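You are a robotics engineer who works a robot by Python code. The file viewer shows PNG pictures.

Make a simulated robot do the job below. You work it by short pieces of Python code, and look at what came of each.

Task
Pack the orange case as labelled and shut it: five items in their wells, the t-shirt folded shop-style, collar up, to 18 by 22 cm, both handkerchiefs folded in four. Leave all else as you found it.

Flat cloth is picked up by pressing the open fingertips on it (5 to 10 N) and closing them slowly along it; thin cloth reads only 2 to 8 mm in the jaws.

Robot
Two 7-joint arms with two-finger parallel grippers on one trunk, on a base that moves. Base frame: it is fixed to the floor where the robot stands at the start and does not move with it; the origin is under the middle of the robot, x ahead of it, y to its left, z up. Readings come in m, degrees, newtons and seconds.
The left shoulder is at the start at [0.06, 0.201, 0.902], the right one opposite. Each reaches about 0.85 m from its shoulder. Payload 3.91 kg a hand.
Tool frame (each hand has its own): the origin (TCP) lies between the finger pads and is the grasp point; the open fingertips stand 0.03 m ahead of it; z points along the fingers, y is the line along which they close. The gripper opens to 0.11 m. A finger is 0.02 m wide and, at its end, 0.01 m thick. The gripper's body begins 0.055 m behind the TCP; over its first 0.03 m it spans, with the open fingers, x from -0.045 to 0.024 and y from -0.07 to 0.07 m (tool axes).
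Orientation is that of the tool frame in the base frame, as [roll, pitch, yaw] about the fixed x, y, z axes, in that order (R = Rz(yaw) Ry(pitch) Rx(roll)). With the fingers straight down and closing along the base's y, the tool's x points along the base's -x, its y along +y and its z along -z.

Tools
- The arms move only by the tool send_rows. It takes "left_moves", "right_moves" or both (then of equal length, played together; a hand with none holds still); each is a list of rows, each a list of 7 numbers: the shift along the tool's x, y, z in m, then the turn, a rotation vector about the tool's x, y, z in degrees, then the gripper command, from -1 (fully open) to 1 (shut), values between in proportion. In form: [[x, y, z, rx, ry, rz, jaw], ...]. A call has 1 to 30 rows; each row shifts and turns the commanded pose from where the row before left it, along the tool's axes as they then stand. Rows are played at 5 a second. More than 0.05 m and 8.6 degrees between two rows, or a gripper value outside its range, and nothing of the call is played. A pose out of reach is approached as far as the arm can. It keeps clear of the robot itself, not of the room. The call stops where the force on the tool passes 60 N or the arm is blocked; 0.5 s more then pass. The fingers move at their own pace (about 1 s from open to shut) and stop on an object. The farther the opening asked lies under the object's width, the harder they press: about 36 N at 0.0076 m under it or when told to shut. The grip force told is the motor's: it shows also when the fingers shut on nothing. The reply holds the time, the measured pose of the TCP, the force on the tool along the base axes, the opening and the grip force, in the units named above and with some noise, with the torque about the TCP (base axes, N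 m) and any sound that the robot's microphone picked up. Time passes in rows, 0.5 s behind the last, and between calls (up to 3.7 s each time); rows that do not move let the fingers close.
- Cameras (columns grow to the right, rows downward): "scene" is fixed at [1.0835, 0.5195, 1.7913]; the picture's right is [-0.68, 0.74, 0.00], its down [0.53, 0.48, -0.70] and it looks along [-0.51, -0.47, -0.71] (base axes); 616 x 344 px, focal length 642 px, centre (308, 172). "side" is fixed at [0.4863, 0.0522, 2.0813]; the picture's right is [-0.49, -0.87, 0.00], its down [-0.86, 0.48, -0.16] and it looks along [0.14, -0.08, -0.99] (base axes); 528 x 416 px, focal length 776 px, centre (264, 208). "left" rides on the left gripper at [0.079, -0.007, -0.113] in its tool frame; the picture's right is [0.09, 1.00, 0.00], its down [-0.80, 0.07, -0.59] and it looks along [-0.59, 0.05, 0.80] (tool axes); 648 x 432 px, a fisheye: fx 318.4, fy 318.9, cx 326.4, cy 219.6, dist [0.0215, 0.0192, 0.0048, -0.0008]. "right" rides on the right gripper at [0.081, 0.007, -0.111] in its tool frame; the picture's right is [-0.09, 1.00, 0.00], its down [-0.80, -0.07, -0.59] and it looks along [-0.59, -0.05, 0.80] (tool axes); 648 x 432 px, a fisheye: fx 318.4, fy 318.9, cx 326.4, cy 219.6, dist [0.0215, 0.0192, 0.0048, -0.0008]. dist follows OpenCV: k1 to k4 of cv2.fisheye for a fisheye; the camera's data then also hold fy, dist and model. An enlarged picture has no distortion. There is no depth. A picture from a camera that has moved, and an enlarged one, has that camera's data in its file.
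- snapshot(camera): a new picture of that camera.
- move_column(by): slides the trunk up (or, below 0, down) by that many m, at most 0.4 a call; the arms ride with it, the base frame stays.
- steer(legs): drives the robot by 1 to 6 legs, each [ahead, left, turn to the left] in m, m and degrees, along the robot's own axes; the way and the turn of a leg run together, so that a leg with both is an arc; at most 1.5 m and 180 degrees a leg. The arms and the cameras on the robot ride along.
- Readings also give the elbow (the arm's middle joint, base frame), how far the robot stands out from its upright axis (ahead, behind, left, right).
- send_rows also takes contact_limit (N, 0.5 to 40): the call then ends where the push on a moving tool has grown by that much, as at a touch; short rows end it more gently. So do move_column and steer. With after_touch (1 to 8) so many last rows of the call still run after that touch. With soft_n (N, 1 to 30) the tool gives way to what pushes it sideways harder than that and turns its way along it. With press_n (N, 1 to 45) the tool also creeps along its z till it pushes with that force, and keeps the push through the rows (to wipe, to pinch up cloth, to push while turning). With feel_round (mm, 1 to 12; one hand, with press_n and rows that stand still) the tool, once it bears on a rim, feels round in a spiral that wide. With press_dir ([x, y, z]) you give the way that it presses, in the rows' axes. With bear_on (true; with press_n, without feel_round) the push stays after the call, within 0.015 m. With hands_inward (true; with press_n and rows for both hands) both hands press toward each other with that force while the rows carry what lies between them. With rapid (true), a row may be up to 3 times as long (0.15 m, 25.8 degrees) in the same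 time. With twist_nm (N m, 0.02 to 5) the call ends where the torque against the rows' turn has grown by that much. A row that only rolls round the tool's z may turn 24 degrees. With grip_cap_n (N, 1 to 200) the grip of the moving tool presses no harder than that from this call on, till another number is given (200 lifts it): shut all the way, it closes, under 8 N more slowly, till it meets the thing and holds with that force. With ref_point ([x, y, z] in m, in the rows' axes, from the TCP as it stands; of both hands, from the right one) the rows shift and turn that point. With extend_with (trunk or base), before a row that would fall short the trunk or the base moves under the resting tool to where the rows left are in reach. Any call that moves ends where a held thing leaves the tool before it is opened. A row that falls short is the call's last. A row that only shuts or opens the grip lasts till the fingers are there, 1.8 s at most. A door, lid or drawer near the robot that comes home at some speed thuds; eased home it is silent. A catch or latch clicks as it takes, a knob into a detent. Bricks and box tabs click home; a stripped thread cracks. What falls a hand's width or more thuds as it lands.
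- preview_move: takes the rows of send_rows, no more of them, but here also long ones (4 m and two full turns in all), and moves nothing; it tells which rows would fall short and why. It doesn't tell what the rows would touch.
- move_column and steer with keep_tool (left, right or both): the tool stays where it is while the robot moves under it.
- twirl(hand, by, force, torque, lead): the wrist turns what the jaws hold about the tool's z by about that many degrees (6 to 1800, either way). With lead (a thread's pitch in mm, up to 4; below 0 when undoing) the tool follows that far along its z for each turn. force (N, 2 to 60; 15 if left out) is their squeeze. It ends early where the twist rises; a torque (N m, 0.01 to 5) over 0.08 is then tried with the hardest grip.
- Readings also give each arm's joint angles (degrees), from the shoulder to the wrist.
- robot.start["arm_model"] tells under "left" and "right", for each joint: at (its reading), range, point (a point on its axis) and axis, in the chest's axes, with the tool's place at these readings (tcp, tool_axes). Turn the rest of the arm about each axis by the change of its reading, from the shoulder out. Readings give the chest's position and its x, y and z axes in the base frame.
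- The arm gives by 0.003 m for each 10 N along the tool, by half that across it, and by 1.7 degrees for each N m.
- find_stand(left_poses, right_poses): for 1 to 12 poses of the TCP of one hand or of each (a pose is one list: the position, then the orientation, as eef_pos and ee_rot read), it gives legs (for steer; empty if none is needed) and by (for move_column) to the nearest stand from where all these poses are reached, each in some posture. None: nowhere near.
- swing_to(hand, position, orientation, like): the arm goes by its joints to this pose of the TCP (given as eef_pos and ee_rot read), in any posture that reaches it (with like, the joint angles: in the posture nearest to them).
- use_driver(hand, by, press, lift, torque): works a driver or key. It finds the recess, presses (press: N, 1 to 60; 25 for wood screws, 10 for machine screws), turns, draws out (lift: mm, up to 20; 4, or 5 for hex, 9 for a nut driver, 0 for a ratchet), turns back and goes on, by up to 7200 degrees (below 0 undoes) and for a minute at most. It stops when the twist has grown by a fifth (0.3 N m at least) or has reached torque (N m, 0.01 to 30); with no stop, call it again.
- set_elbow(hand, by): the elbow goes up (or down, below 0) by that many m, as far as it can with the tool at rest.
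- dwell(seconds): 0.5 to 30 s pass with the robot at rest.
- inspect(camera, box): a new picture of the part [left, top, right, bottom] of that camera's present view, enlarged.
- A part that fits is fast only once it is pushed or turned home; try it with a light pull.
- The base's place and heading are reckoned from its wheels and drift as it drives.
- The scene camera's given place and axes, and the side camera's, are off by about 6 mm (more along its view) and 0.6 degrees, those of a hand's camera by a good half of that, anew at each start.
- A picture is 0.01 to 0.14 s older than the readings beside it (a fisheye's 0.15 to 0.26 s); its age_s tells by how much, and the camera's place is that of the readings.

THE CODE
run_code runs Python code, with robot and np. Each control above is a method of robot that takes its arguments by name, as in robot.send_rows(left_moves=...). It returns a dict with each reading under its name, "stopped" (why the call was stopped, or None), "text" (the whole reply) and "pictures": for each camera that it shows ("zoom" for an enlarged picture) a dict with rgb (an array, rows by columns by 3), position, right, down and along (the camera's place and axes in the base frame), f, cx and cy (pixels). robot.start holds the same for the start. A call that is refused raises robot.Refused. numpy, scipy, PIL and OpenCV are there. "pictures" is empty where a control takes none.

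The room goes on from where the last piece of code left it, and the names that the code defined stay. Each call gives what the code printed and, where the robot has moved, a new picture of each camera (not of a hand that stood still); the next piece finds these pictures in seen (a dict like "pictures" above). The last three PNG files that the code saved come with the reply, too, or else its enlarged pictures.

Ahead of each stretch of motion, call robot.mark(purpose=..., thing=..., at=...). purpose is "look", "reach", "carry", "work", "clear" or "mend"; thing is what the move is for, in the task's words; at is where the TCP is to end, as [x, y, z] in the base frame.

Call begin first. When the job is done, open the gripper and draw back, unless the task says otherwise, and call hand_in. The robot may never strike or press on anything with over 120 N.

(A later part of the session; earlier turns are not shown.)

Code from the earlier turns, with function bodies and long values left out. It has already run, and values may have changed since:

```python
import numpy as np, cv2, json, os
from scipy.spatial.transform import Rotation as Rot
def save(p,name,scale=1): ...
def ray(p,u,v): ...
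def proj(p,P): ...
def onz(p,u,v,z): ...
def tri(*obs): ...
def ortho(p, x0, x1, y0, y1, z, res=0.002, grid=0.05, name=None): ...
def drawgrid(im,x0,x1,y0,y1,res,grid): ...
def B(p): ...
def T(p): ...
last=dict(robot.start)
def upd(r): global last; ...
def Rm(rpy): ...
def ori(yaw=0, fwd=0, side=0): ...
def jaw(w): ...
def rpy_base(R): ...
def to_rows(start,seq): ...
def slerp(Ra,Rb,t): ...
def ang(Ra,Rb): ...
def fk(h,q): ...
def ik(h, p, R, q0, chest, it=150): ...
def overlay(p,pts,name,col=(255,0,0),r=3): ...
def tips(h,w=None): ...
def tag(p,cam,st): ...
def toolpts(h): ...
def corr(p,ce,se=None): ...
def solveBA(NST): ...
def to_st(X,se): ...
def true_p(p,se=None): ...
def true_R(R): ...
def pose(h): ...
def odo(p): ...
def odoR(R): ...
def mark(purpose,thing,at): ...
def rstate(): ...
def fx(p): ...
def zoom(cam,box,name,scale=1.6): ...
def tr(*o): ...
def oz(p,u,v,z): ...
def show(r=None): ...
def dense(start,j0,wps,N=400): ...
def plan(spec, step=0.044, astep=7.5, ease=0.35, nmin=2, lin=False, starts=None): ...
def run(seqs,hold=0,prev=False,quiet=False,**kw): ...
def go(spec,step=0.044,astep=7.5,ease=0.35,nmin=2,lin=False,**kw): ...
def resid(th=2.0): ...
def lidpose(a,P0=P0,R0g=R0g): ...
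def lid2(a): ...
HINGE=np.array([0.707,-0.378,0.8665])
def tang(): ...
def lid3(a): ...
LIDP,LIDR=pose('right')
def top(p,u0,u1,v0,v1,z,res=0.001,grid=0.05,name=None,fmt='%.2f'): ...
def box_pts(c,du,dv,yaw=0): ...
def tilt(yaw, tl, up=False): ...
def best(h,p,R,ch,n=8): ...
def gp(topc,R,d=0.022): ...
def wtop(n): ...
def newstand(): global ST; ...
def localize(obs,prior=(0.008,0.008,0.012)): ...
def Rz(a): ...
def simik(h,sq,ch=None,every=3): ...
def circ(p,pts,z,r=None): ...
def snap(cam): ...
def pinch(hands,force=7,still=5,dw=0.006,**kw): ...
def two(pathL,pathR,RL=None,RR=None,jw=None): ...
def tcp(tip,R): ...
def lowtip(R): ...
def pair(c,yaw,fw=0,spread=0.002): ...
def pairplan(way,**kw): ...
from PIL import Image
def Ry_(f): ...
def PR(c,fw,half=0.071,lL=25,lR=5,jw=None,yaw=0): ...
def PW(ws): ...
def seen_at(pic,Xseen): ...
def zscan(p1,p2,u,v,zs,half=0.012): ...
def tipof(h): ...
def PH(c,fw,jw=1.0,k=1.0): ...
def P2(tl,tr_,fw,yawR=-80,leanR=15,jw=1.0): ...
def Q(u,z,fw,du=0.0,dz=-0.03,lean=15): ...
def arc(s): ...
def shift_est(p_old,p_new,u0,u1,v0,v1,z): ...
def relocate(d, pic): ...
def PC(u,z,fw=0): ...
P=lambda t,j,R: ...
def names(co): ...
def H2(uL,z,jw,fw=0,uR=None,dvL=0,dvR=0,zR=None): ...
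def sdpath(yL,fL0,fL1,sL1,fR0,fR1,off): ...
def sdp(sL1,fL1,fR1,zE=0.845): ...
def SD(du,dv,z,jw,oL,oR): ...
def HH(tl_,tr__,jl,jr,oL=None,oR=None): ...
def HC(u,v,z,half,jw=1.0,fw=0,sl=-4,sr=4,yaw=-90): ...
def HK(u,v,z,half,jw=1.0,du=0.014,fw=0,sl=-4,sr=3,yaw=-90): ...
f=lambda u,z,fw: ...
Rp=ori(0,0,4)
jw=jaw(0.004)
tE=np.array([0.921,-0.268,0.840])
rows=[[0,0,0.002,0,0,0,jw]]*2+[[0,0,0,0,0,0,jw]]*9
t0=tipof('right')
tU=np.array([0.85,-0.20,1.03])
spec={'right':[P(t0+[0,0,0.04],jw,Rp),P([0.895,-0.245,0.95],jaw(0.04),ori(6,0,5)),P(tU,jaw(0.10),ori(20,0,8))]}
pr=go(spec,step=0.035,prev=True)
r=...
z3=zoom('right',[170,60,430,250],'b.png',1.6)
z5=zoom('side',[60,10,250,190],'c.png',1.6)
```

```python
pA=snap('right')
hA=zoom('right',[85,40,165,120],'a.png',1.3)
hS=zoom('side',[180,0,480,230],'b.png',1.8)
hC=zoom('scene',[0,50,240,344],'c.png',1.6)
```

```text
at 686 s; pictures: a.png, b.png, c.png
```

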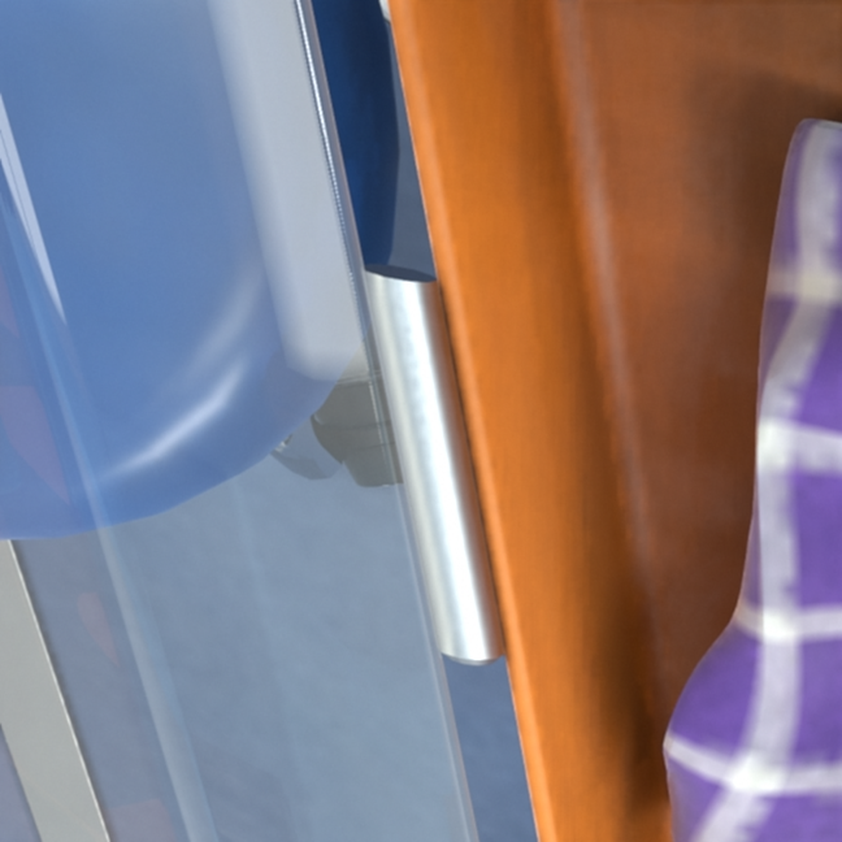

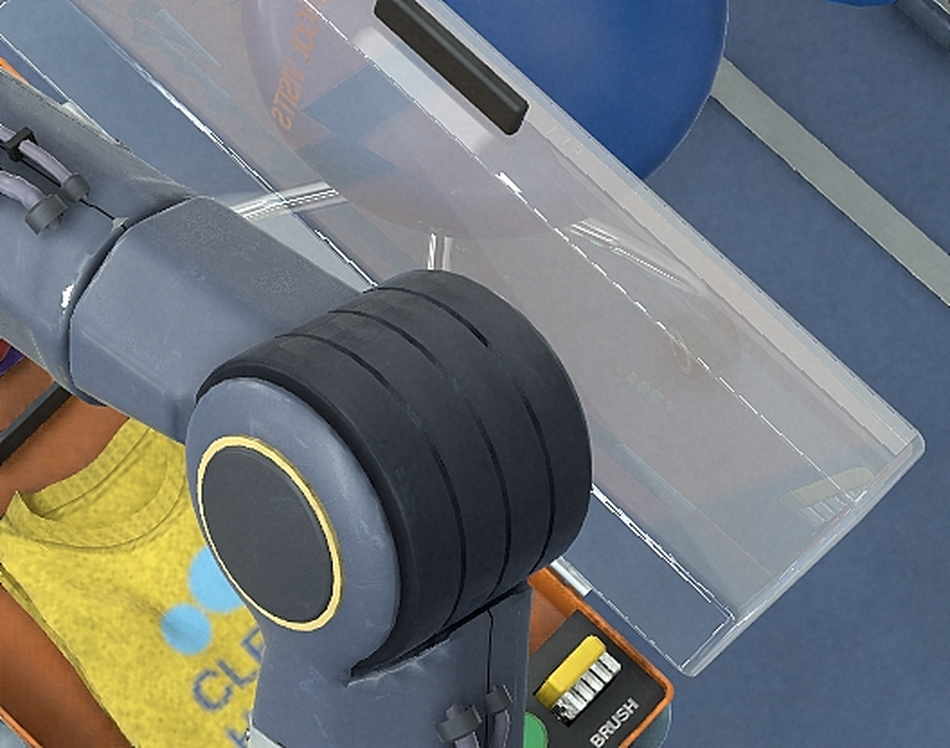

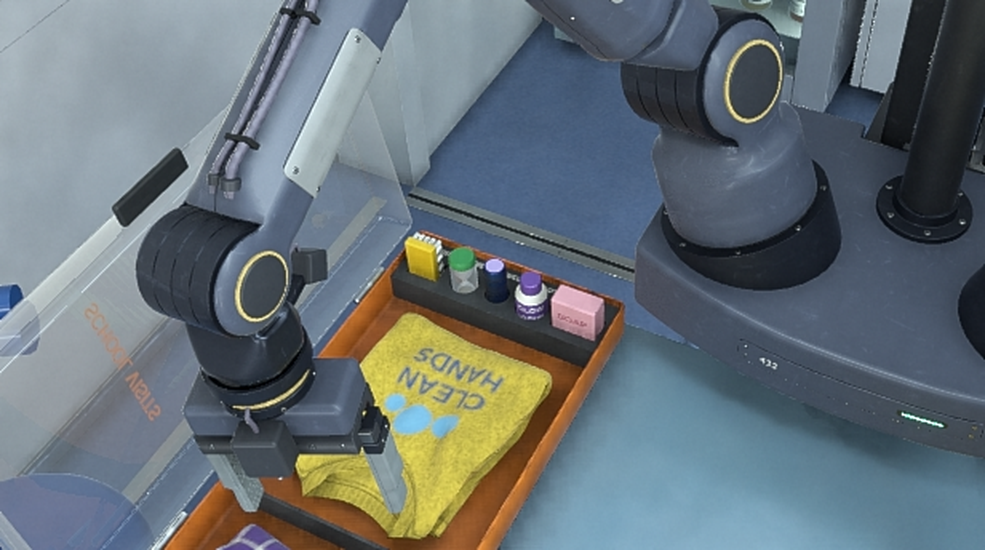

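```python
def lidarc(a,side0=46.8,side1=-50,H=HINGE,Gopen=None):
    # a: degrees closed from the open stop (0..100)
    Gopen=LIDP+0.024*LIDR[:,2] if Gopen is None else Gopen
    Ra=Rot.from_euler('x',-a,degrees=True).as_matrix()
    R=ori(90,0,side0+(side1-side0)*a/100)
    return H+Ra@(Gopen-H)-0.024*R[:,2],R
print(lidarc(0)[0],lidarc(100)[0],lidarc(100)[0]+0.024*lidarc(100)[1][:,2], ang(lidarc(0)[1],LIDR))
for st in ((0.231,-0.005,1.128),(0.231,-0.005,1.146),(0.25,0.04,1.146),(0.25,0.109,1.146),(0.29,0.109,1.146),(0.27,0.0,1.146)):
    ch=np.array([*st,0.2]); print('stand',st)
    q=np.array([30,30,10,85,-20,64,-90.])
    for s0 in (46.8,35):
        q=np.array([30,30,10,85,-20,64,-90.]); out=[]
        for a in (0,0,25,50,75,100):
            p,R=lidarc(a,s0); q,e1,e2,el=ik('right',p,R,q,ch,150); out.append((a,q.round(0).tolist(),e1,e2,el.round(2).tolist()))
        print(' s0',s0); 
        for o in (out[1],out[3],out[5]): print('   ',o)
```

```text
[ 0.7064 -0.4626  1.1391] [ 0.7064 -0.0957  0.9036] [ 0.7064 -0.1141  0.8881] 0.13042557744429026
stand (0.231, -0.005, 1.128)
 s0 46.8
    (0, [55.0, 45.0, 43.0, 45.0, -4.0, 108.0, -110.0], np.float64(0.0), np.float64(0.0), [0.43, -0.47, 1.29])
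    (50, [12.0, 26.0, 26.0, 91.0, -34.0, 73.0, -66.0], np.float64(0.0), np.float64(0.0), [0.43, -0.34, 1.4])
    (100, [-41.0, 76.0, -21.0, 79.0, -38.0, 74.0, -34.0], np.float64(0.0), np.float64(0.0), [0.54, -0.03, 1.28])
 s0 35
    (0, [51.0, 38.0, 35.0, 51.0, -7.0, 102.0, -112.0], np.float64(0.0), np.float64(0.0), [0.42, -0.45, 1.32])
    (50, [4.0, 26.0, 19.0, 91.0, -36.0, 75.0, -63.0], np.float64(0.0), np.float64(0.0), [0.44, -0.32, 1.41])
    (100, [-41.0, 76.0, -22.0, 79.0, -38.0, 74.0, -35.0], np.float64(0.0), np.float64(0.0), [0.54, -0.03, 1.28])
stand (0.231, -0.005, 1.146)
 s0 46.8
    (0, [56.0, 46.0, 43.0, 47.0, -4.0, 106.0, -111.0], np.float64(0.0), np.float64(0.0), [0.43, -0.48, 1.3])
    (50, [14.0, 27.0, 28.0, 93.0, -36.0, 71.0, -64.0], np.float64(0.0), np.float64(0.0), [0.44, -0.34, 1.42])
    (100, [-39.0, 78.0, -19.0, 78.0, -40.0, 73.0, -33.0], np.float64(0.0), np.float64(0.0), [0.54, -0.03, 1.29])
 s0 35
    (0, [52.0, 39.0, 35.0, 53.0, -7.0, 99.0, -112.0], np.float64(0.0), np.float64(0.0), [0.42, -0.45, 1.34])
    (50, [6.0, 27.0, 20.0, 93.0, -38.0, 72.0, -62.0], np.float64(0.0), np.float64(0.0), [0.45, -0.32, 1.42])
    (100, [-40.0, 78.0, -20.0, 78.0, -40.0, 73.0, -33.0], np.float64(0.0), np.float64(0.0), [0.54, -0.03, 1.29])
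stand (0.25, 0.04, 1.146)
 s0 46.8
    (0, [57.0, 49.0, 41.0, 38.0, -5.0, 114.0, -116.0], np.float64(0.1), np.float64(0.0), [0.45, -0.44, 1.28])
    (50, [26.0, 24.0, 35.0, 96.0, -37.0, 71.0, -69.0], np.float64(0.0), np.float64(0.0), [0.43, -0.32, 1.42])
    (100, [-35.0, 73.0, -16.0, 88.0, -48.0, 69.0, -27.0], np.float64(0.0), np.float64(0.0), [0.57, -0.02, 1.3])
 s0 35
    (0, [55.0, 41.0, 35.0, 46.0, -9.0, 105.0, -117.0], np.float64(0.0), np.float64(0.0), [0.44, -0.42, 1.32])
    (50, [16.0, 23.0, 25.0, 97.0, -40.0, 71.0, -66.0], np.float64(0.0), np.float64(0.0), [0.44, -0.3, 1.43])
    (100, [-36.0, 73.0, -18.0, 88.0, -46.0, 69.0, -28.0], np.float64(0.0), np.float64(0.0), [0.57, -0.02, 1.31])
stand (0.25, 0.109, 1.146)
 s0 46.8
    (0, [45.0, 69.0, 23.0, 3.0, 0.0, 114.0, -123.0], np.float64(119.8), np.float64(10.8), [0.53, -0.34, 1.18])
    (50, [28.0, 21.0, 25.0, 93.0, -33.0, 69.0, -82.0], np.float64(0.0), np.float64(0.0), [0.42, -0.25, 1.42])
    (100, [-27.0, 68.0, -17.0, 95.0, -57.0, 65.0, -25.0], np.float64(0.0), np.float64(0.0), [0.59, -0.0, 1.32])
 s0 35
    (0, [46.0, 57.0, 18.0, 6.0, -4.0, 114.0, -127.0], np.float64(45.2), np.float64(12.9), [0.51, -0.35, 1.25])
    (50, [19.0, 21.0, 17.0, 95.0, -36.0, 68.0, -79.0], np.float64(0.0), np.float64(0.0), [0.42, -0.24, 1.43])
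    (100, [-28.0, 68.0, -18.0, 95.0, -55.0, 64.0, -26.0], np.float64(0.0), np.float64(0.0), [0.58, 0.0, 1.32])
stand (0.29, 0.109, 1.146)
 s0 46.8
    (0, [53.0, 60.0, 26.0, 3.0, -1.0, 114.0, -126.0], np.float64(77.2), np.float64(22.5), [0.53, -0.37, 1.23])
    (50, [37.0, 16.0, 33.0, 101.0, -33.0, 67.0, -82.0], np.float64(0.0), np.float64(0.0), [0.42, -0.25, 1.43])
    (100, [-27.0, 65.0, -13.0, 103.0, -60.0, 64.0, -17.0], np.float64(0.0), np.float64(0.0), [0.62, -0.01, 1.33])
 s0 35
    (0, [58.0, 45.0, 32.0, 33.0, -10.0, 114.0, -126.0], np.float64(2.3), np.float64(0.7), [0.48, -0.36, 1.3])
    (50, [34.0, 16.0, 33.0, 103.0, -39.0, 68.0, -75.0], np.float64(0.0), np.float64(0.0), [0.43, -0.25, 1.43])
    (100, [-27.0, 65.0, -13.0, 103.0, -60.0, 64.0, -18.0], np.float64(0.0), np.float64(0.0), [0.62, -0.01, 1.33])
stand (0.27, 0.0, 1.146)
 s0 46.8
    (0, [64.0, 41.0, 47.0, 56.0, -4.0, 104.0, -113.0], np.float64(0.0), np.float64(0.0), [0.43, -0.48, 1.32])
    (50, [23.0, 23.0, 37.0, 101.0, -37.0, 70.0, -61.0], np.float64(0.0), np.float64(0.0), [0.45, -0.36, 1.42])
    (100, [-40.0, 75.0, -16.0, 87.0, -43.0, 71.0, -26.0], np.float64(0.0), np.float64(0.0), [0.58, -0.03, 1.3])
 s0 35
    (0, [60.0, 34.0, 40.0, 62.0, -7.0, 97.0, -114.0], np.float64(0.0), np.float64(0.0), [0.42, -0.45, 1.35])
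    (50, [13.0, 22.0, 28.0, 102.0, -40.0, 71.0, -58.0], np.float64(0.0), np.float64(0.0), [0.45, -0.34, 1.43])
    (100, [-41.0, 75.0, -17.0, 87.0, -42.0, 71.0, -26.0], np.float64(0.0), np.float64(0.0), [0.58, -0.03, 1.3])
at 686 s; pictures: none, as the robot has not moved
```

```python
dd=np.array([0.238-rstate()[0],-0.006-rstate()[1],0]); print(dd)
Rpre=ori(90,0,36)
tpre=np.array([0.706,-0.425,1.195])-dd
spec={'right':[P([0.83,-0.235,1.13],jaw(0.11),ori(55,0,18)),P(tpre,jaw(0.11),Rpre)]}
sq=plan(spec,0.04,8)['right']; simik('right',sq)
pr=go(spec,step=0.04,astep=8,prev=True)
```

```text
[-0.1088 -0.1155  0.    ]
0 [ 0.85 -0.21  1.07] [ 20.  30.  12.  84. -18.  66. -28.] 0.0 0.0 [ 0.56 -0.25  1.4 ]
3 [ 0.83 -0.23  1.14] [ 27.  25.  17.  77. -11.  78. -57.] 0.0 0.0 [ 0.53 -0.26  1.41]
6 [ 0.82 -0.27  1.19] [ 36.  25.  21.  68.  -4.  90. -85.] 0.0 0.0 [ 0.52 -0.28  1.41]
9 [ 0.82 -0.32  1.22] [  45.   31.   29.   51.   -1.  105. -107.] 0.0 0.0 [ 0.53 -0.31  1.37]
10 [ 0.81 -0.33  1.22] [  47.   33.   32.   49.   -2.  107. -109.] 0.0 0.0 [ 0.53 -0.31  1.37]
11 rows; every row is in reach
at 686 s; pictures: scene, side
```

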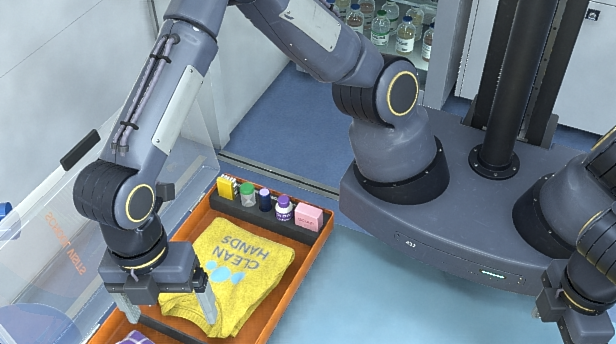

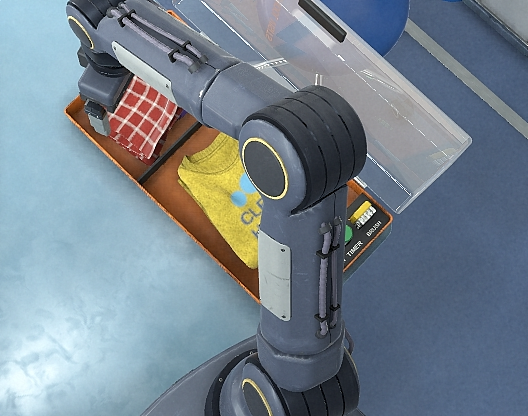

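```python
mark('reach','lid of the orange case',tcp(tpre,Rpre))
r=go(spec,step=0.04,astep=8)
pB=snap('right')
mark('reach','lid of the orange case',tcp(tpre+dd,Rpre))
r=robot.steer(legs=[[float(dd[0]),float(dd[1]),0]]); upd(r); newstand(); show(r)
pC=snap('right')
Image.fromarray(np.hstack([pB['rgb'],pC['rgb']])).save('a.png')
z5=zoom('side',[50,0,480,330],'c.png',1.8)
```

```text
| right joints allow a turn about the tool's z of: [300.0, -70.0]
left p [0.6296 0.2724 0.9983] z [ 0.006 -0.087 -0.996] y [ 0.868  0.495 -0.038] w 0.0791 gf 0.1 F [-0.1  0.1 -0.1] el [0.49 0.39 1.46] q [-20.6, 15.4, -11.6, 138.7, -23.7, 30.6, -30.2]
right p [ 0.8139 -0.3277  1.219 ] z [ 0.002  0.589 -0.808] y [-1.    -0.001 -0.003] w 0.1078 gf 0.1 F [ 0.5 -0.1 -0.4] el [ 0.53 -0.31  1.37] q [45.4, 32.0, 27.7, 49.3, 0.8, 107.2, -110.5]
robot [0.3466 0.1089 1.1456 0.1982] t 688.2 [-0.59, 0.0]
left p [0.5194 0.1545 0.9982] z [ 0.005 -0.087 -0.996] y [ 0.87   0.492 -0.038] w 0.0791 gf 0.1 F [ 0.1  0.4 -0.1] el [0.38 0.28 1.46] q [-20.6, 15.4, -11.6, 138.6, -23.7, 30.6, -30.2]
right p [ 0.7021 -0.4457  1.2191] z [ 0.003  0.588 -0.809] y [-1.     0.003 -0.001] w 0.1078 gf 0.0 F [ 0.4  0.1 -0.4] el [ 0.42 -0.43  1.37] q [45.3, 31.9, 27.7, 49.4, 0.8, 107.1, -110.3]
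robot [ 0.2359 -0.0083  1.1456  0.0605] t 695.0 [-0.59, 0.0]
at 695 s; pictures: scene, right, left, side, a.png, c.png
```

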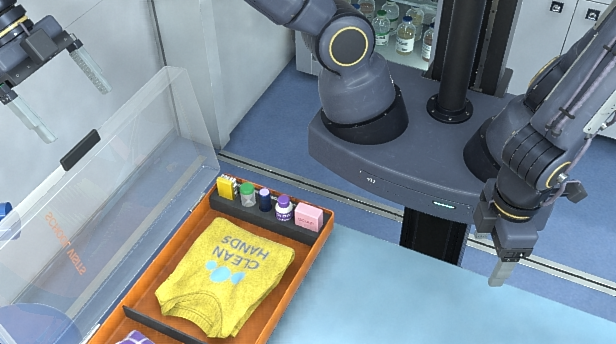

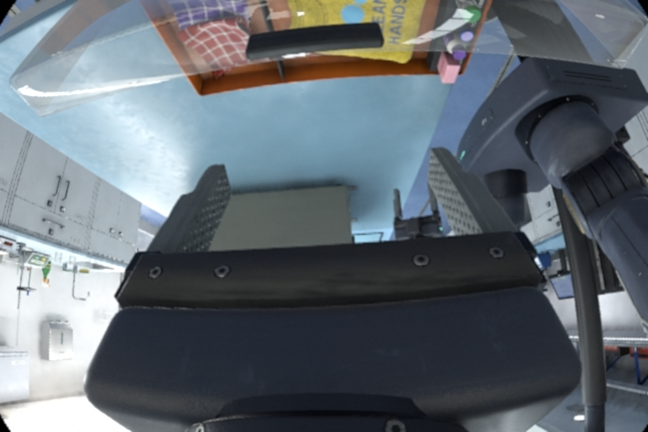

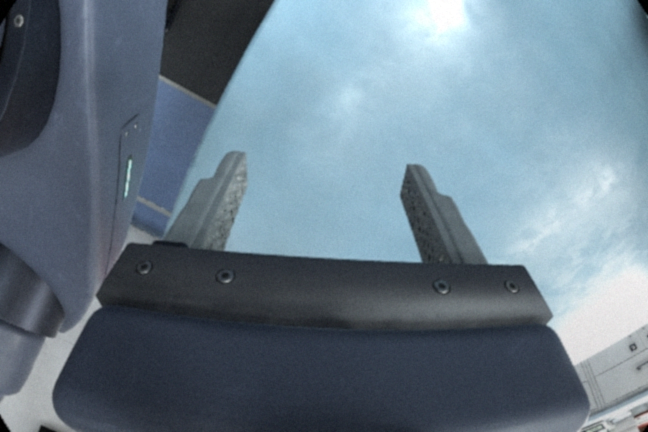

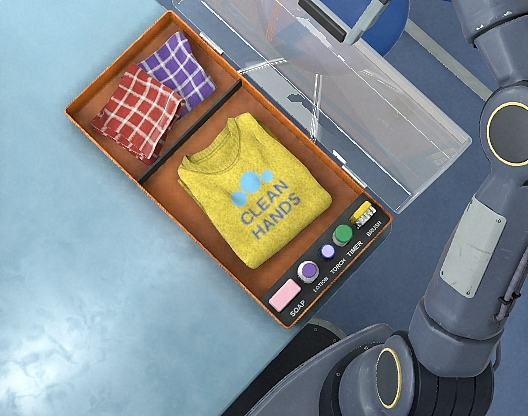

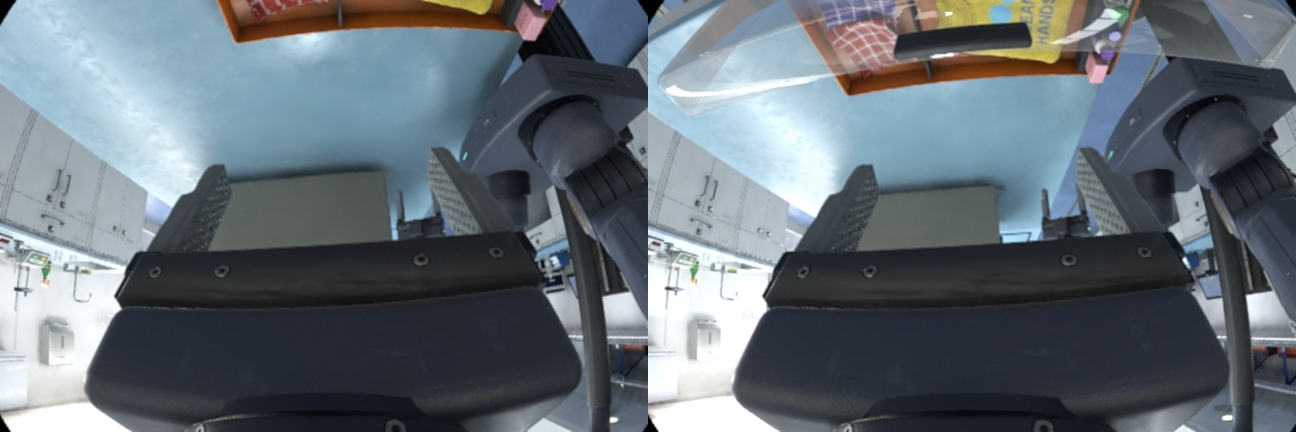

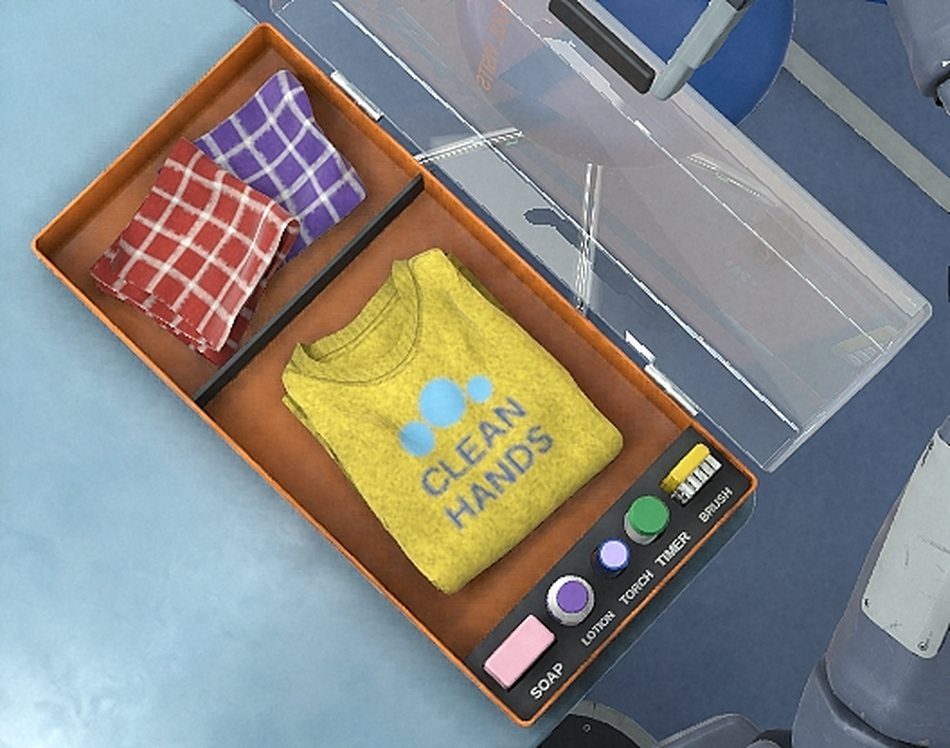

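```python
zS=zoom('side',[50,0,410,340],'s.png',2.0)
top(zS,0.44,0.98,-0.40,-0.11,0.84,res=0.0006,grid=0.02,name='a.png')
tC=zoom('scene',[0,40,150,190],'b.png',1.6)
tR=zoom('right',[170,0,480,110],'c.png',1.9)
```

```text
at 695 s; pictures: a.png, b.png, c.png
```

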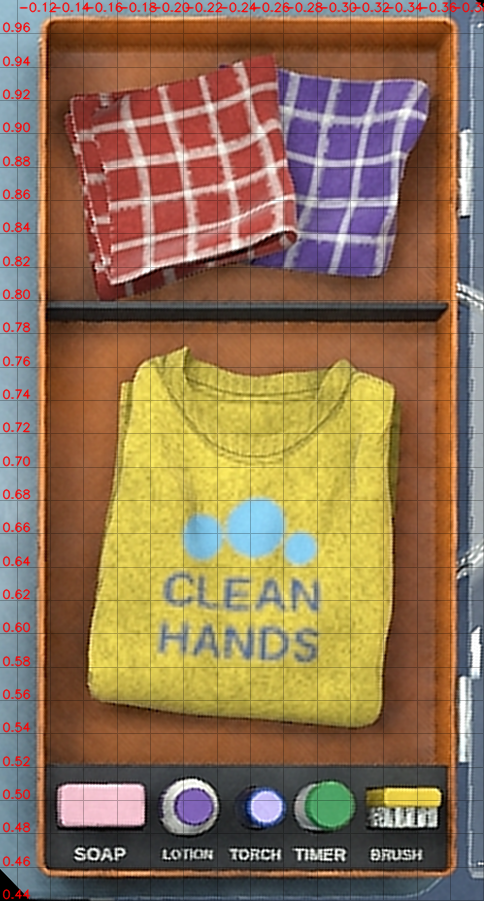

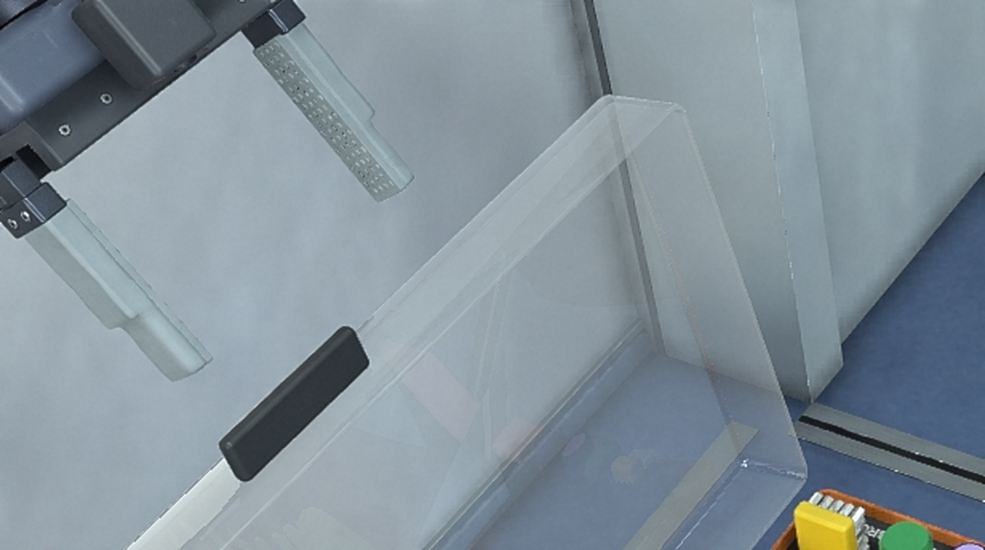

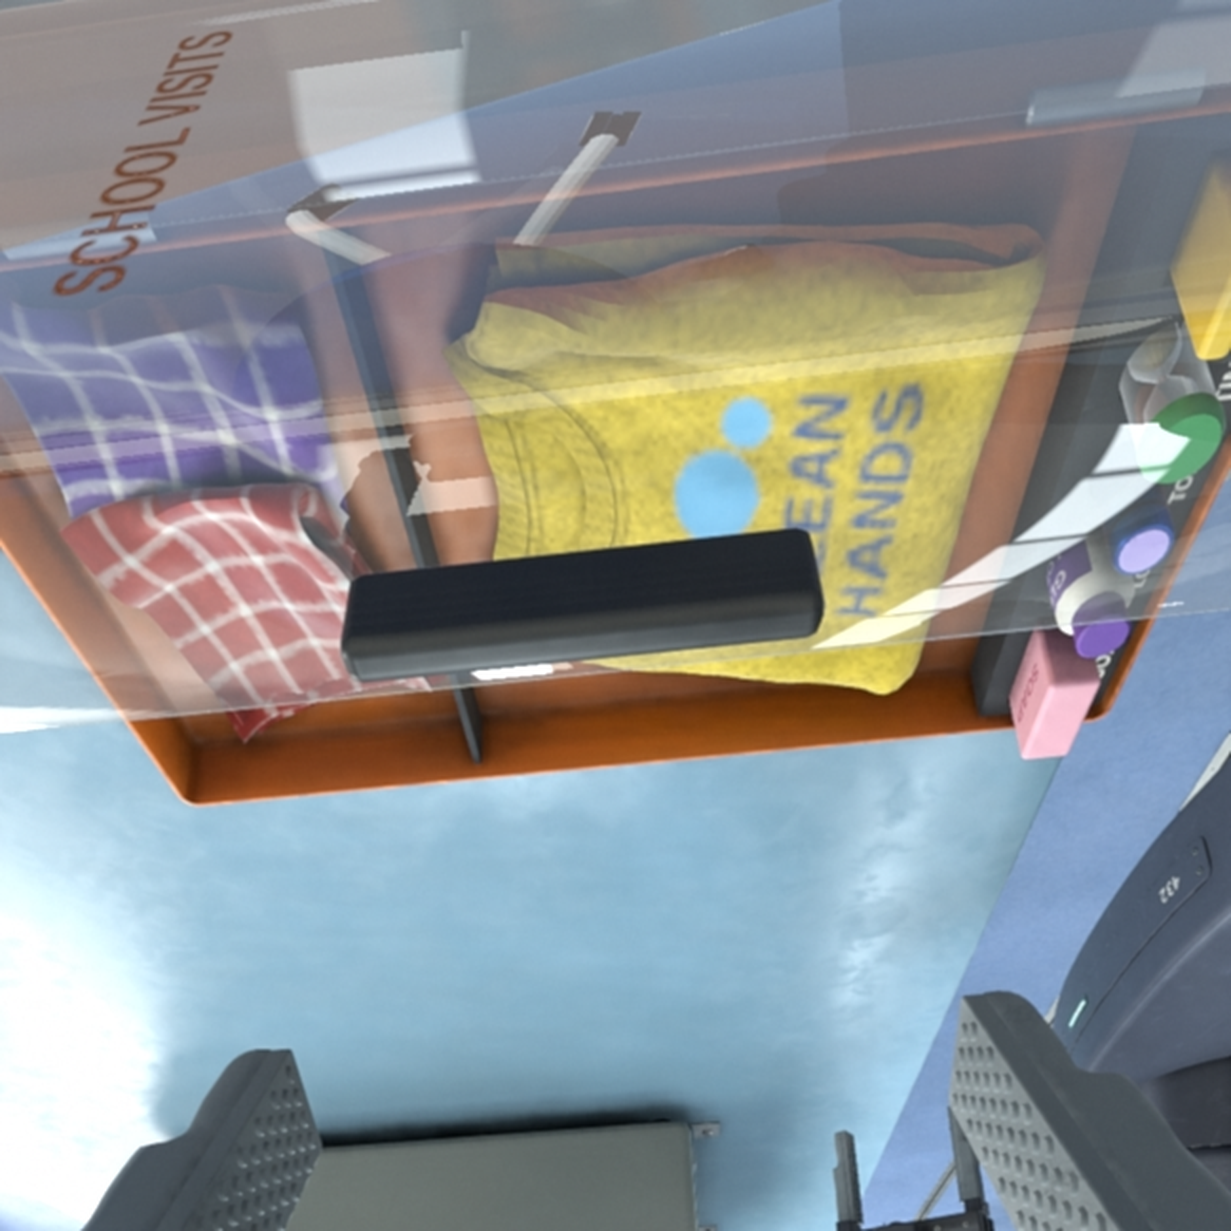

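```python
cC=zoom('scene',[170,160,350,260],'a.png',1.9)
cD=zoom('scene',[60,280,160,344],'b.png',1.4)
tS=zoom('side',[280,0,410,60],'c.png',1.9)
```

```text
at 695 s; pictures: a.png, b.png, c.png
```

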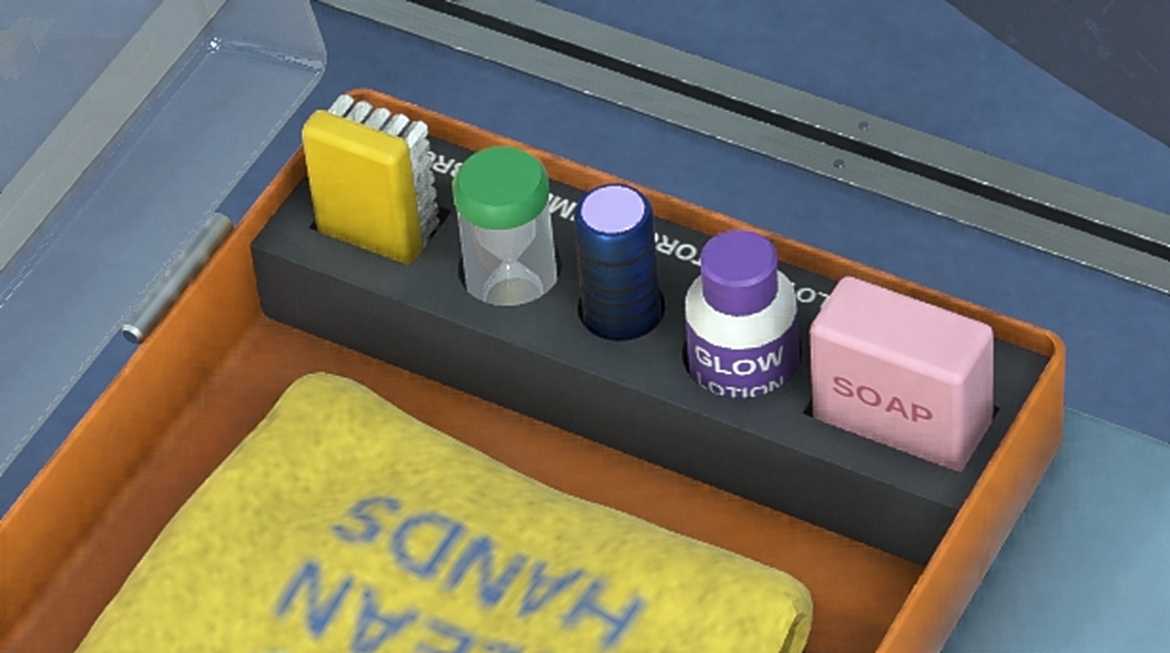

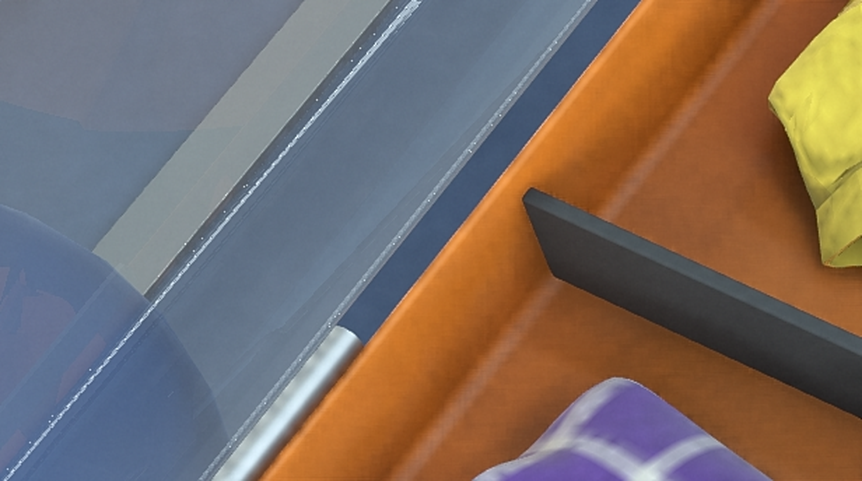

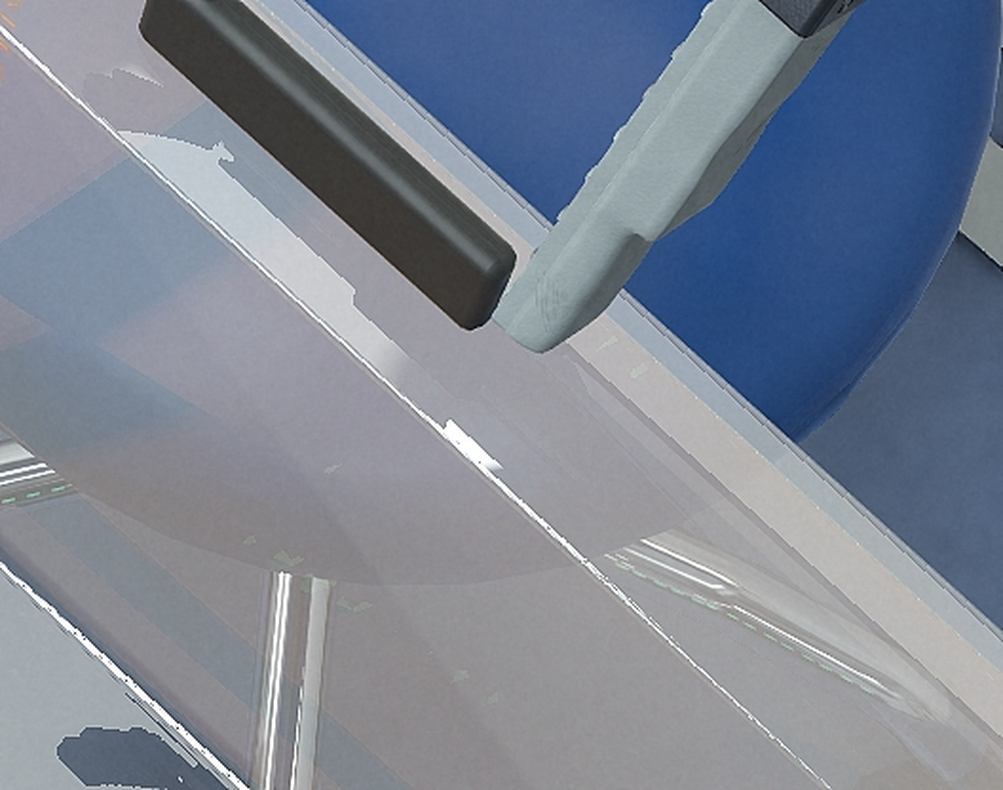

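```python
L={}
L['lotion']=tr((z5,572,595),(cC,739,253)); L['torch']=tr((z5,614,555),(cC,612,209)); L['timer']=tr((z5,649,514),(cC,501,175))
L['h1']=tr((z5,648,368),(cC,133,333)); L['h2']=tr((z5,696,413),(cC,222,222)); L['h3']=tr((z5,379,117),(cD,349,335)); L['h3b']=tr((z5,379,117),(hA,401,273)); L['h4b']=tr((z5,335,76),(hA,472,655))
L['nl']=tr((z5,526,725),(cC,1060,337))
L['tab_near_low']=tr((tS,470,325),(tC,367,364)); L['tab_near_top']=tr((tS,497,265),(tC,350,333)); L['tab_far_low']=tr((tS,143,35),(tC,245,479))
for k,v in L.items(): print(k,v)
fl=T(oz(z5,34,245,0.870)) if True else None
print(fl)
obs=[(L['lotion'][0],tR,1100,640),(L['torch'][0],tR,1143,551),(L['h1'][0],tR,1030,108),(L['h2'][0],tR,1203,87),(L['nl'][0],tR,1102,717)]
for X,p,u,v in obs: print(X,proj(fx(p),B(X)).round(0),u,v)
```

```text
lotion (array([ 0.4962, -0.2189,  0.9073]), [0.5, 0.5])
torch (array([ 0.4947, -0.26  ,  0.9054]), [0.4, 0.4])
timer (array([ 0.4964, -0.2968,  0.905 ]), [0.5, 0.5])
h1 (array([ 0.57  , -0.3808,  0.871 ]), [0.3, 0.3])
h2 (array([ 0.5225, -0.3801,  0.8723]), [0.1, 0.1])
h3 (array([ 0.8417, -0.3811,  0.8728]), [0.3, 0.3])
h3b (array([ 0.8435, -0.3823,  0.8677]), [0.4, 0.4])
h4b (array([ 0.8906, -0.3815,  0.8692]), [2.2, 2.2])
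nl (array([ 0.4577, -0.1351,  0.8711]), [0.0, 0.0])
tab_near_low (array([ 0.6682, -0.4427,  1.1143]), [0.3, 0.3])
tab_near_top (array([ 0.6686, -0.4469,  1.1309]), [0.3, 0.3])
tab_far_low (array([ 0.7444, -0.4427,  1.1144]), [1.2, 1.2])
[ 0.8722 -0.4108  0.87  ]
[ 0.4962 -0.2189  0.9073] [1087.  663.] 1100 640
[ 0.4947 -0.26    0.9054] [1128.  574.] 1143 551
[ 0.57   -0.3808  0.871 ] [1017.  147.] 1030 108
[ 0.5225 -0.3801  0.8723] [1176.  133.] 1203 87
[ 0.4577 -0.1351  0.8711] [1089.  735.] 1102 717
at 695 s; pictures: none, as the robot has not moved
```

```python
FL=oz(z5,34,245,0.871); print(FL)
obs2=obs+[(np.array(FL),tR,190,803)]
localize(obs2,prior=(0.02,0.02,0.01))
show()
for X,p,u,v in obs2: print(X,proj(fx(p),B(X)).round(0),u,v)
print('tab top near/far via hand cam+fixed',tr((tR,818,612),(tS,500,262),(tC,347,330)),tr((tR,346,655),(tC,222,446)))
# fingertips in the fixed cameras
p,R=pose('right'); w=last['right_grip_width']/2
def draw(pic,pts,name):
    im=np.ascontiguousarray(pic['rgb'].copy())
    for X,c in pts:
        uv=proj(fx(pic),B(np.array(X))); cv2.circle(im,(int(uv[0]),int(uv[1])),4,c,-1)
    Image.fromarray(im).save(name)
pts=[(p+0.03*R[:,2]+s*w*R[:,1]+t*0.009*R[:,0],(255,0,0)) for s in(-1,1) for t in(-1,1)]
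tabc=np.array([0.7063,-0.449,1.122]); er=np.array([0,-0.174,0.985]); et=np.array([0,-0.985,-0.174])
pts+=[(tabc+a*0.04*np.array([1,0,0])+b*0.009*er+c*0.005*et,(0,255,0)) for a in(-1,1) for b in(-1,1) for c in(-1,1)]
draw(tC,pts,'a.png'); draw(tS,pts,'b.png'); draw(tR,pts,'c.png')
```

```text
[ 0.9539 -0.1369  0.871 ]
stand error [-10.4065   2.9417  -0.1656] resid mm [1.6 0.7 1.  1.3 1.1 2.9]
left p [0.5248 0.1643 0.9982] z [ 0.005 -0.087 -0.996] y [ 0.873  0.486 -0.038] w 0.0791 gf 0.1 F [ 0.1  0.4 -0.1] el [0.38 0.29 1.46] q [-20.6, 15.4, -11.6, 138.6, -23.7, 30.6, -30.2]
right p [ 0.7035 -0.4371  1.2191] z [ 0.007  0.588 -0.809] y [-1.     0.01  -0.001] w 0.1078 gf 0.0 F [ 0.4  0.1 -0.4] el [ 0.42 -0.42  1.37] q [45.3, 31.9, 27.7, 49.4, 0.8, 107.1, -110.3]
robot [ 0.2403  0.0034  1.1456 -0.321 ] t 695.0 [-0.59, 0.0]
[ 0.4962 -0.2189  0.9073] [1102.  643.] 1100 640
[ 0.4947 -0.26    0.9054] [1145.  550.] 1143 551
[ 0.57   -0.3808  0.871 ] [1033.  103.] 1030 108
[ 0.5225 -0.3801  0.8723] [1198.   87.] 1203 87
[ 0.4577 -0.1351  0.8711] [1103.  719.] 1102 717
[ 0.9539 -0.1369  0.871 ] [186. 806.] 190 803
tab top near/far via hand cam+fixed (array([ 0.6682, -0.448 ,  1.1317]), [0.4, 0.5, 0.2]) (array([ 0.7442, -0.4495,  1.1312]), [0.7, 0.7])
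at 695 s; pictures: a.png, b.png, c.png
```

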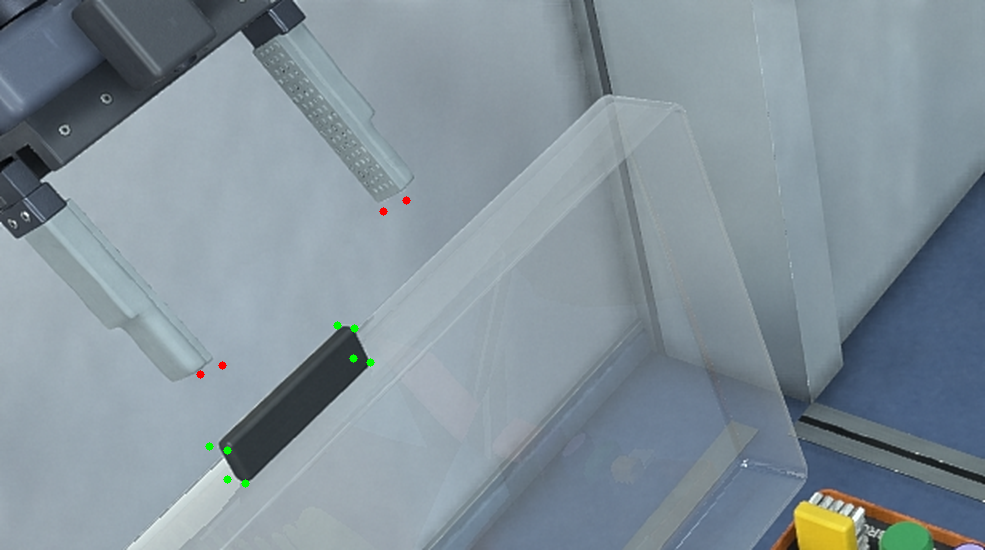

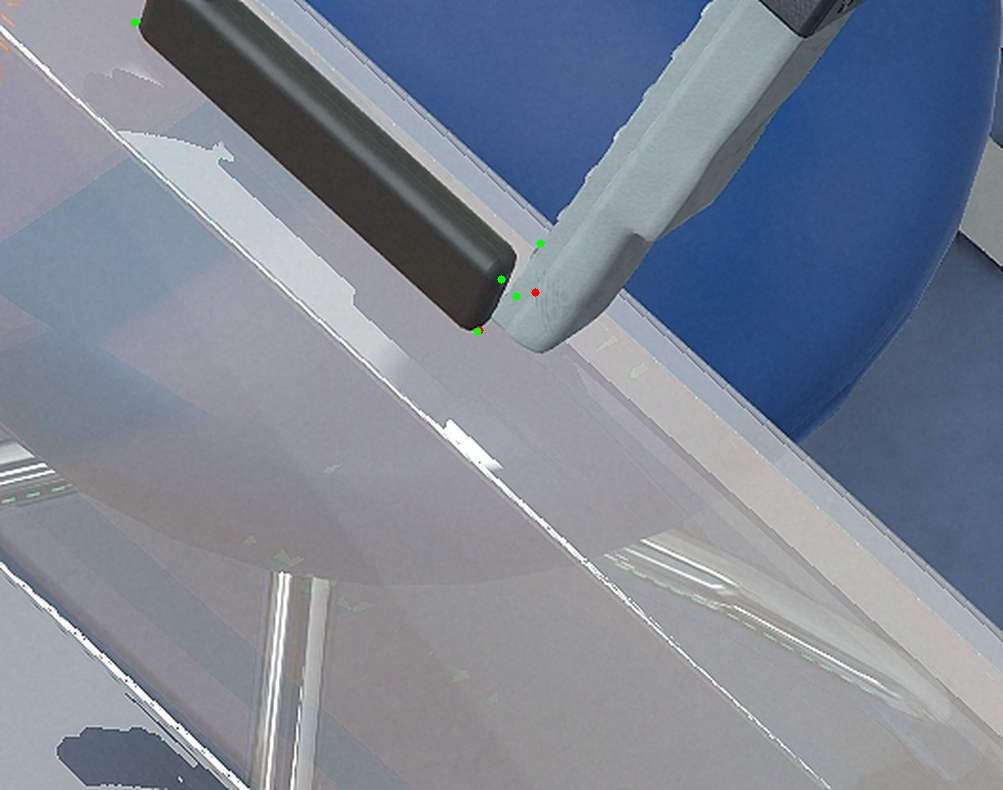

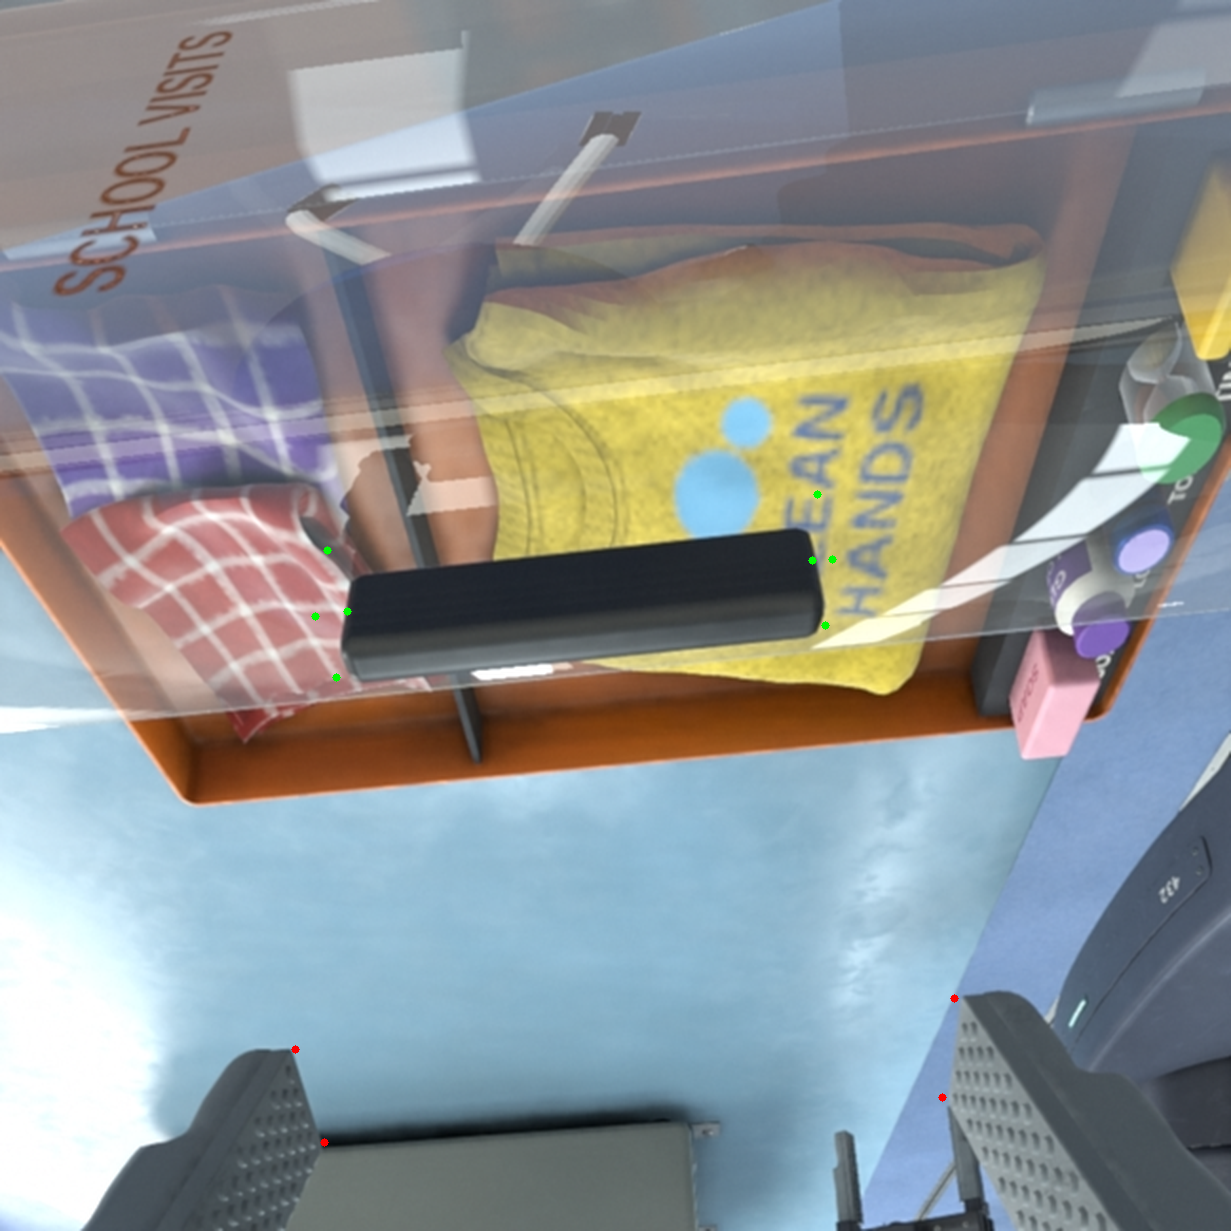

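```python
H2L=np.array([0.707,-0.381,0.869]); AX=np.array([1,-0.0035,0]); AX/=np.linalg.norm(AX)
Go=np.array([0.7063,-0.4468,1.1238])
Ro=ori(89.8,0,46)
To=Go-0.024*Ro[:,2]
mark('reach','lid of the orange case',To)
spec={'right':[(To-0.035*Ro[:,2]+[0,0.008,0.008],ori(89.8,0,44),jaw(0.104)),(To,Ro,jaw(0.098))]}
pr=go(spec,step=0.022,astep=5,prev=True)
if 'every row' in pr['text']:
    r=go(spec,step=0.022,astep=5)
tR=zoom('right',[180,60,480,240],'c.png',1.6)
tC=zoom('scene',[0,90,150,200],'b.png',1.6)
```

```text
7 rows; every row is in reach
  | right joints allow a turn about the tool's z of: [310.0, -60.0]
left p [0.5248 0.1642 0.9983] z [ 0.005 -0.087 -0.996] y [ 0.873  0.486 -0.038] w 0.0791 gf 0.1 F [-0.   0.2 -0.3] el [0.38 0.29 1.46] q [-20.6, 15.4, -11.6, 138.7, -23.7, 30.6, -30.2]
right p [ 0.7064 -0.464   1.1404] z [ 0.     0.722 -0.692] y [-1.  0. -0.] w 0.099 gf 0.1 F [ 0.3  0.  -0.5] el [ 0.44 -0.45  1.32] q [51.3, 42.5, 28.2, 47.0, 4.5, 106.9, -117.2]
robot [ 0.2403  0.0032  1.1456 -0.3155] t 696.7 [-0.59, 0.0]
at 697 s; pictures: scene, right, side, c.png, b.png
```

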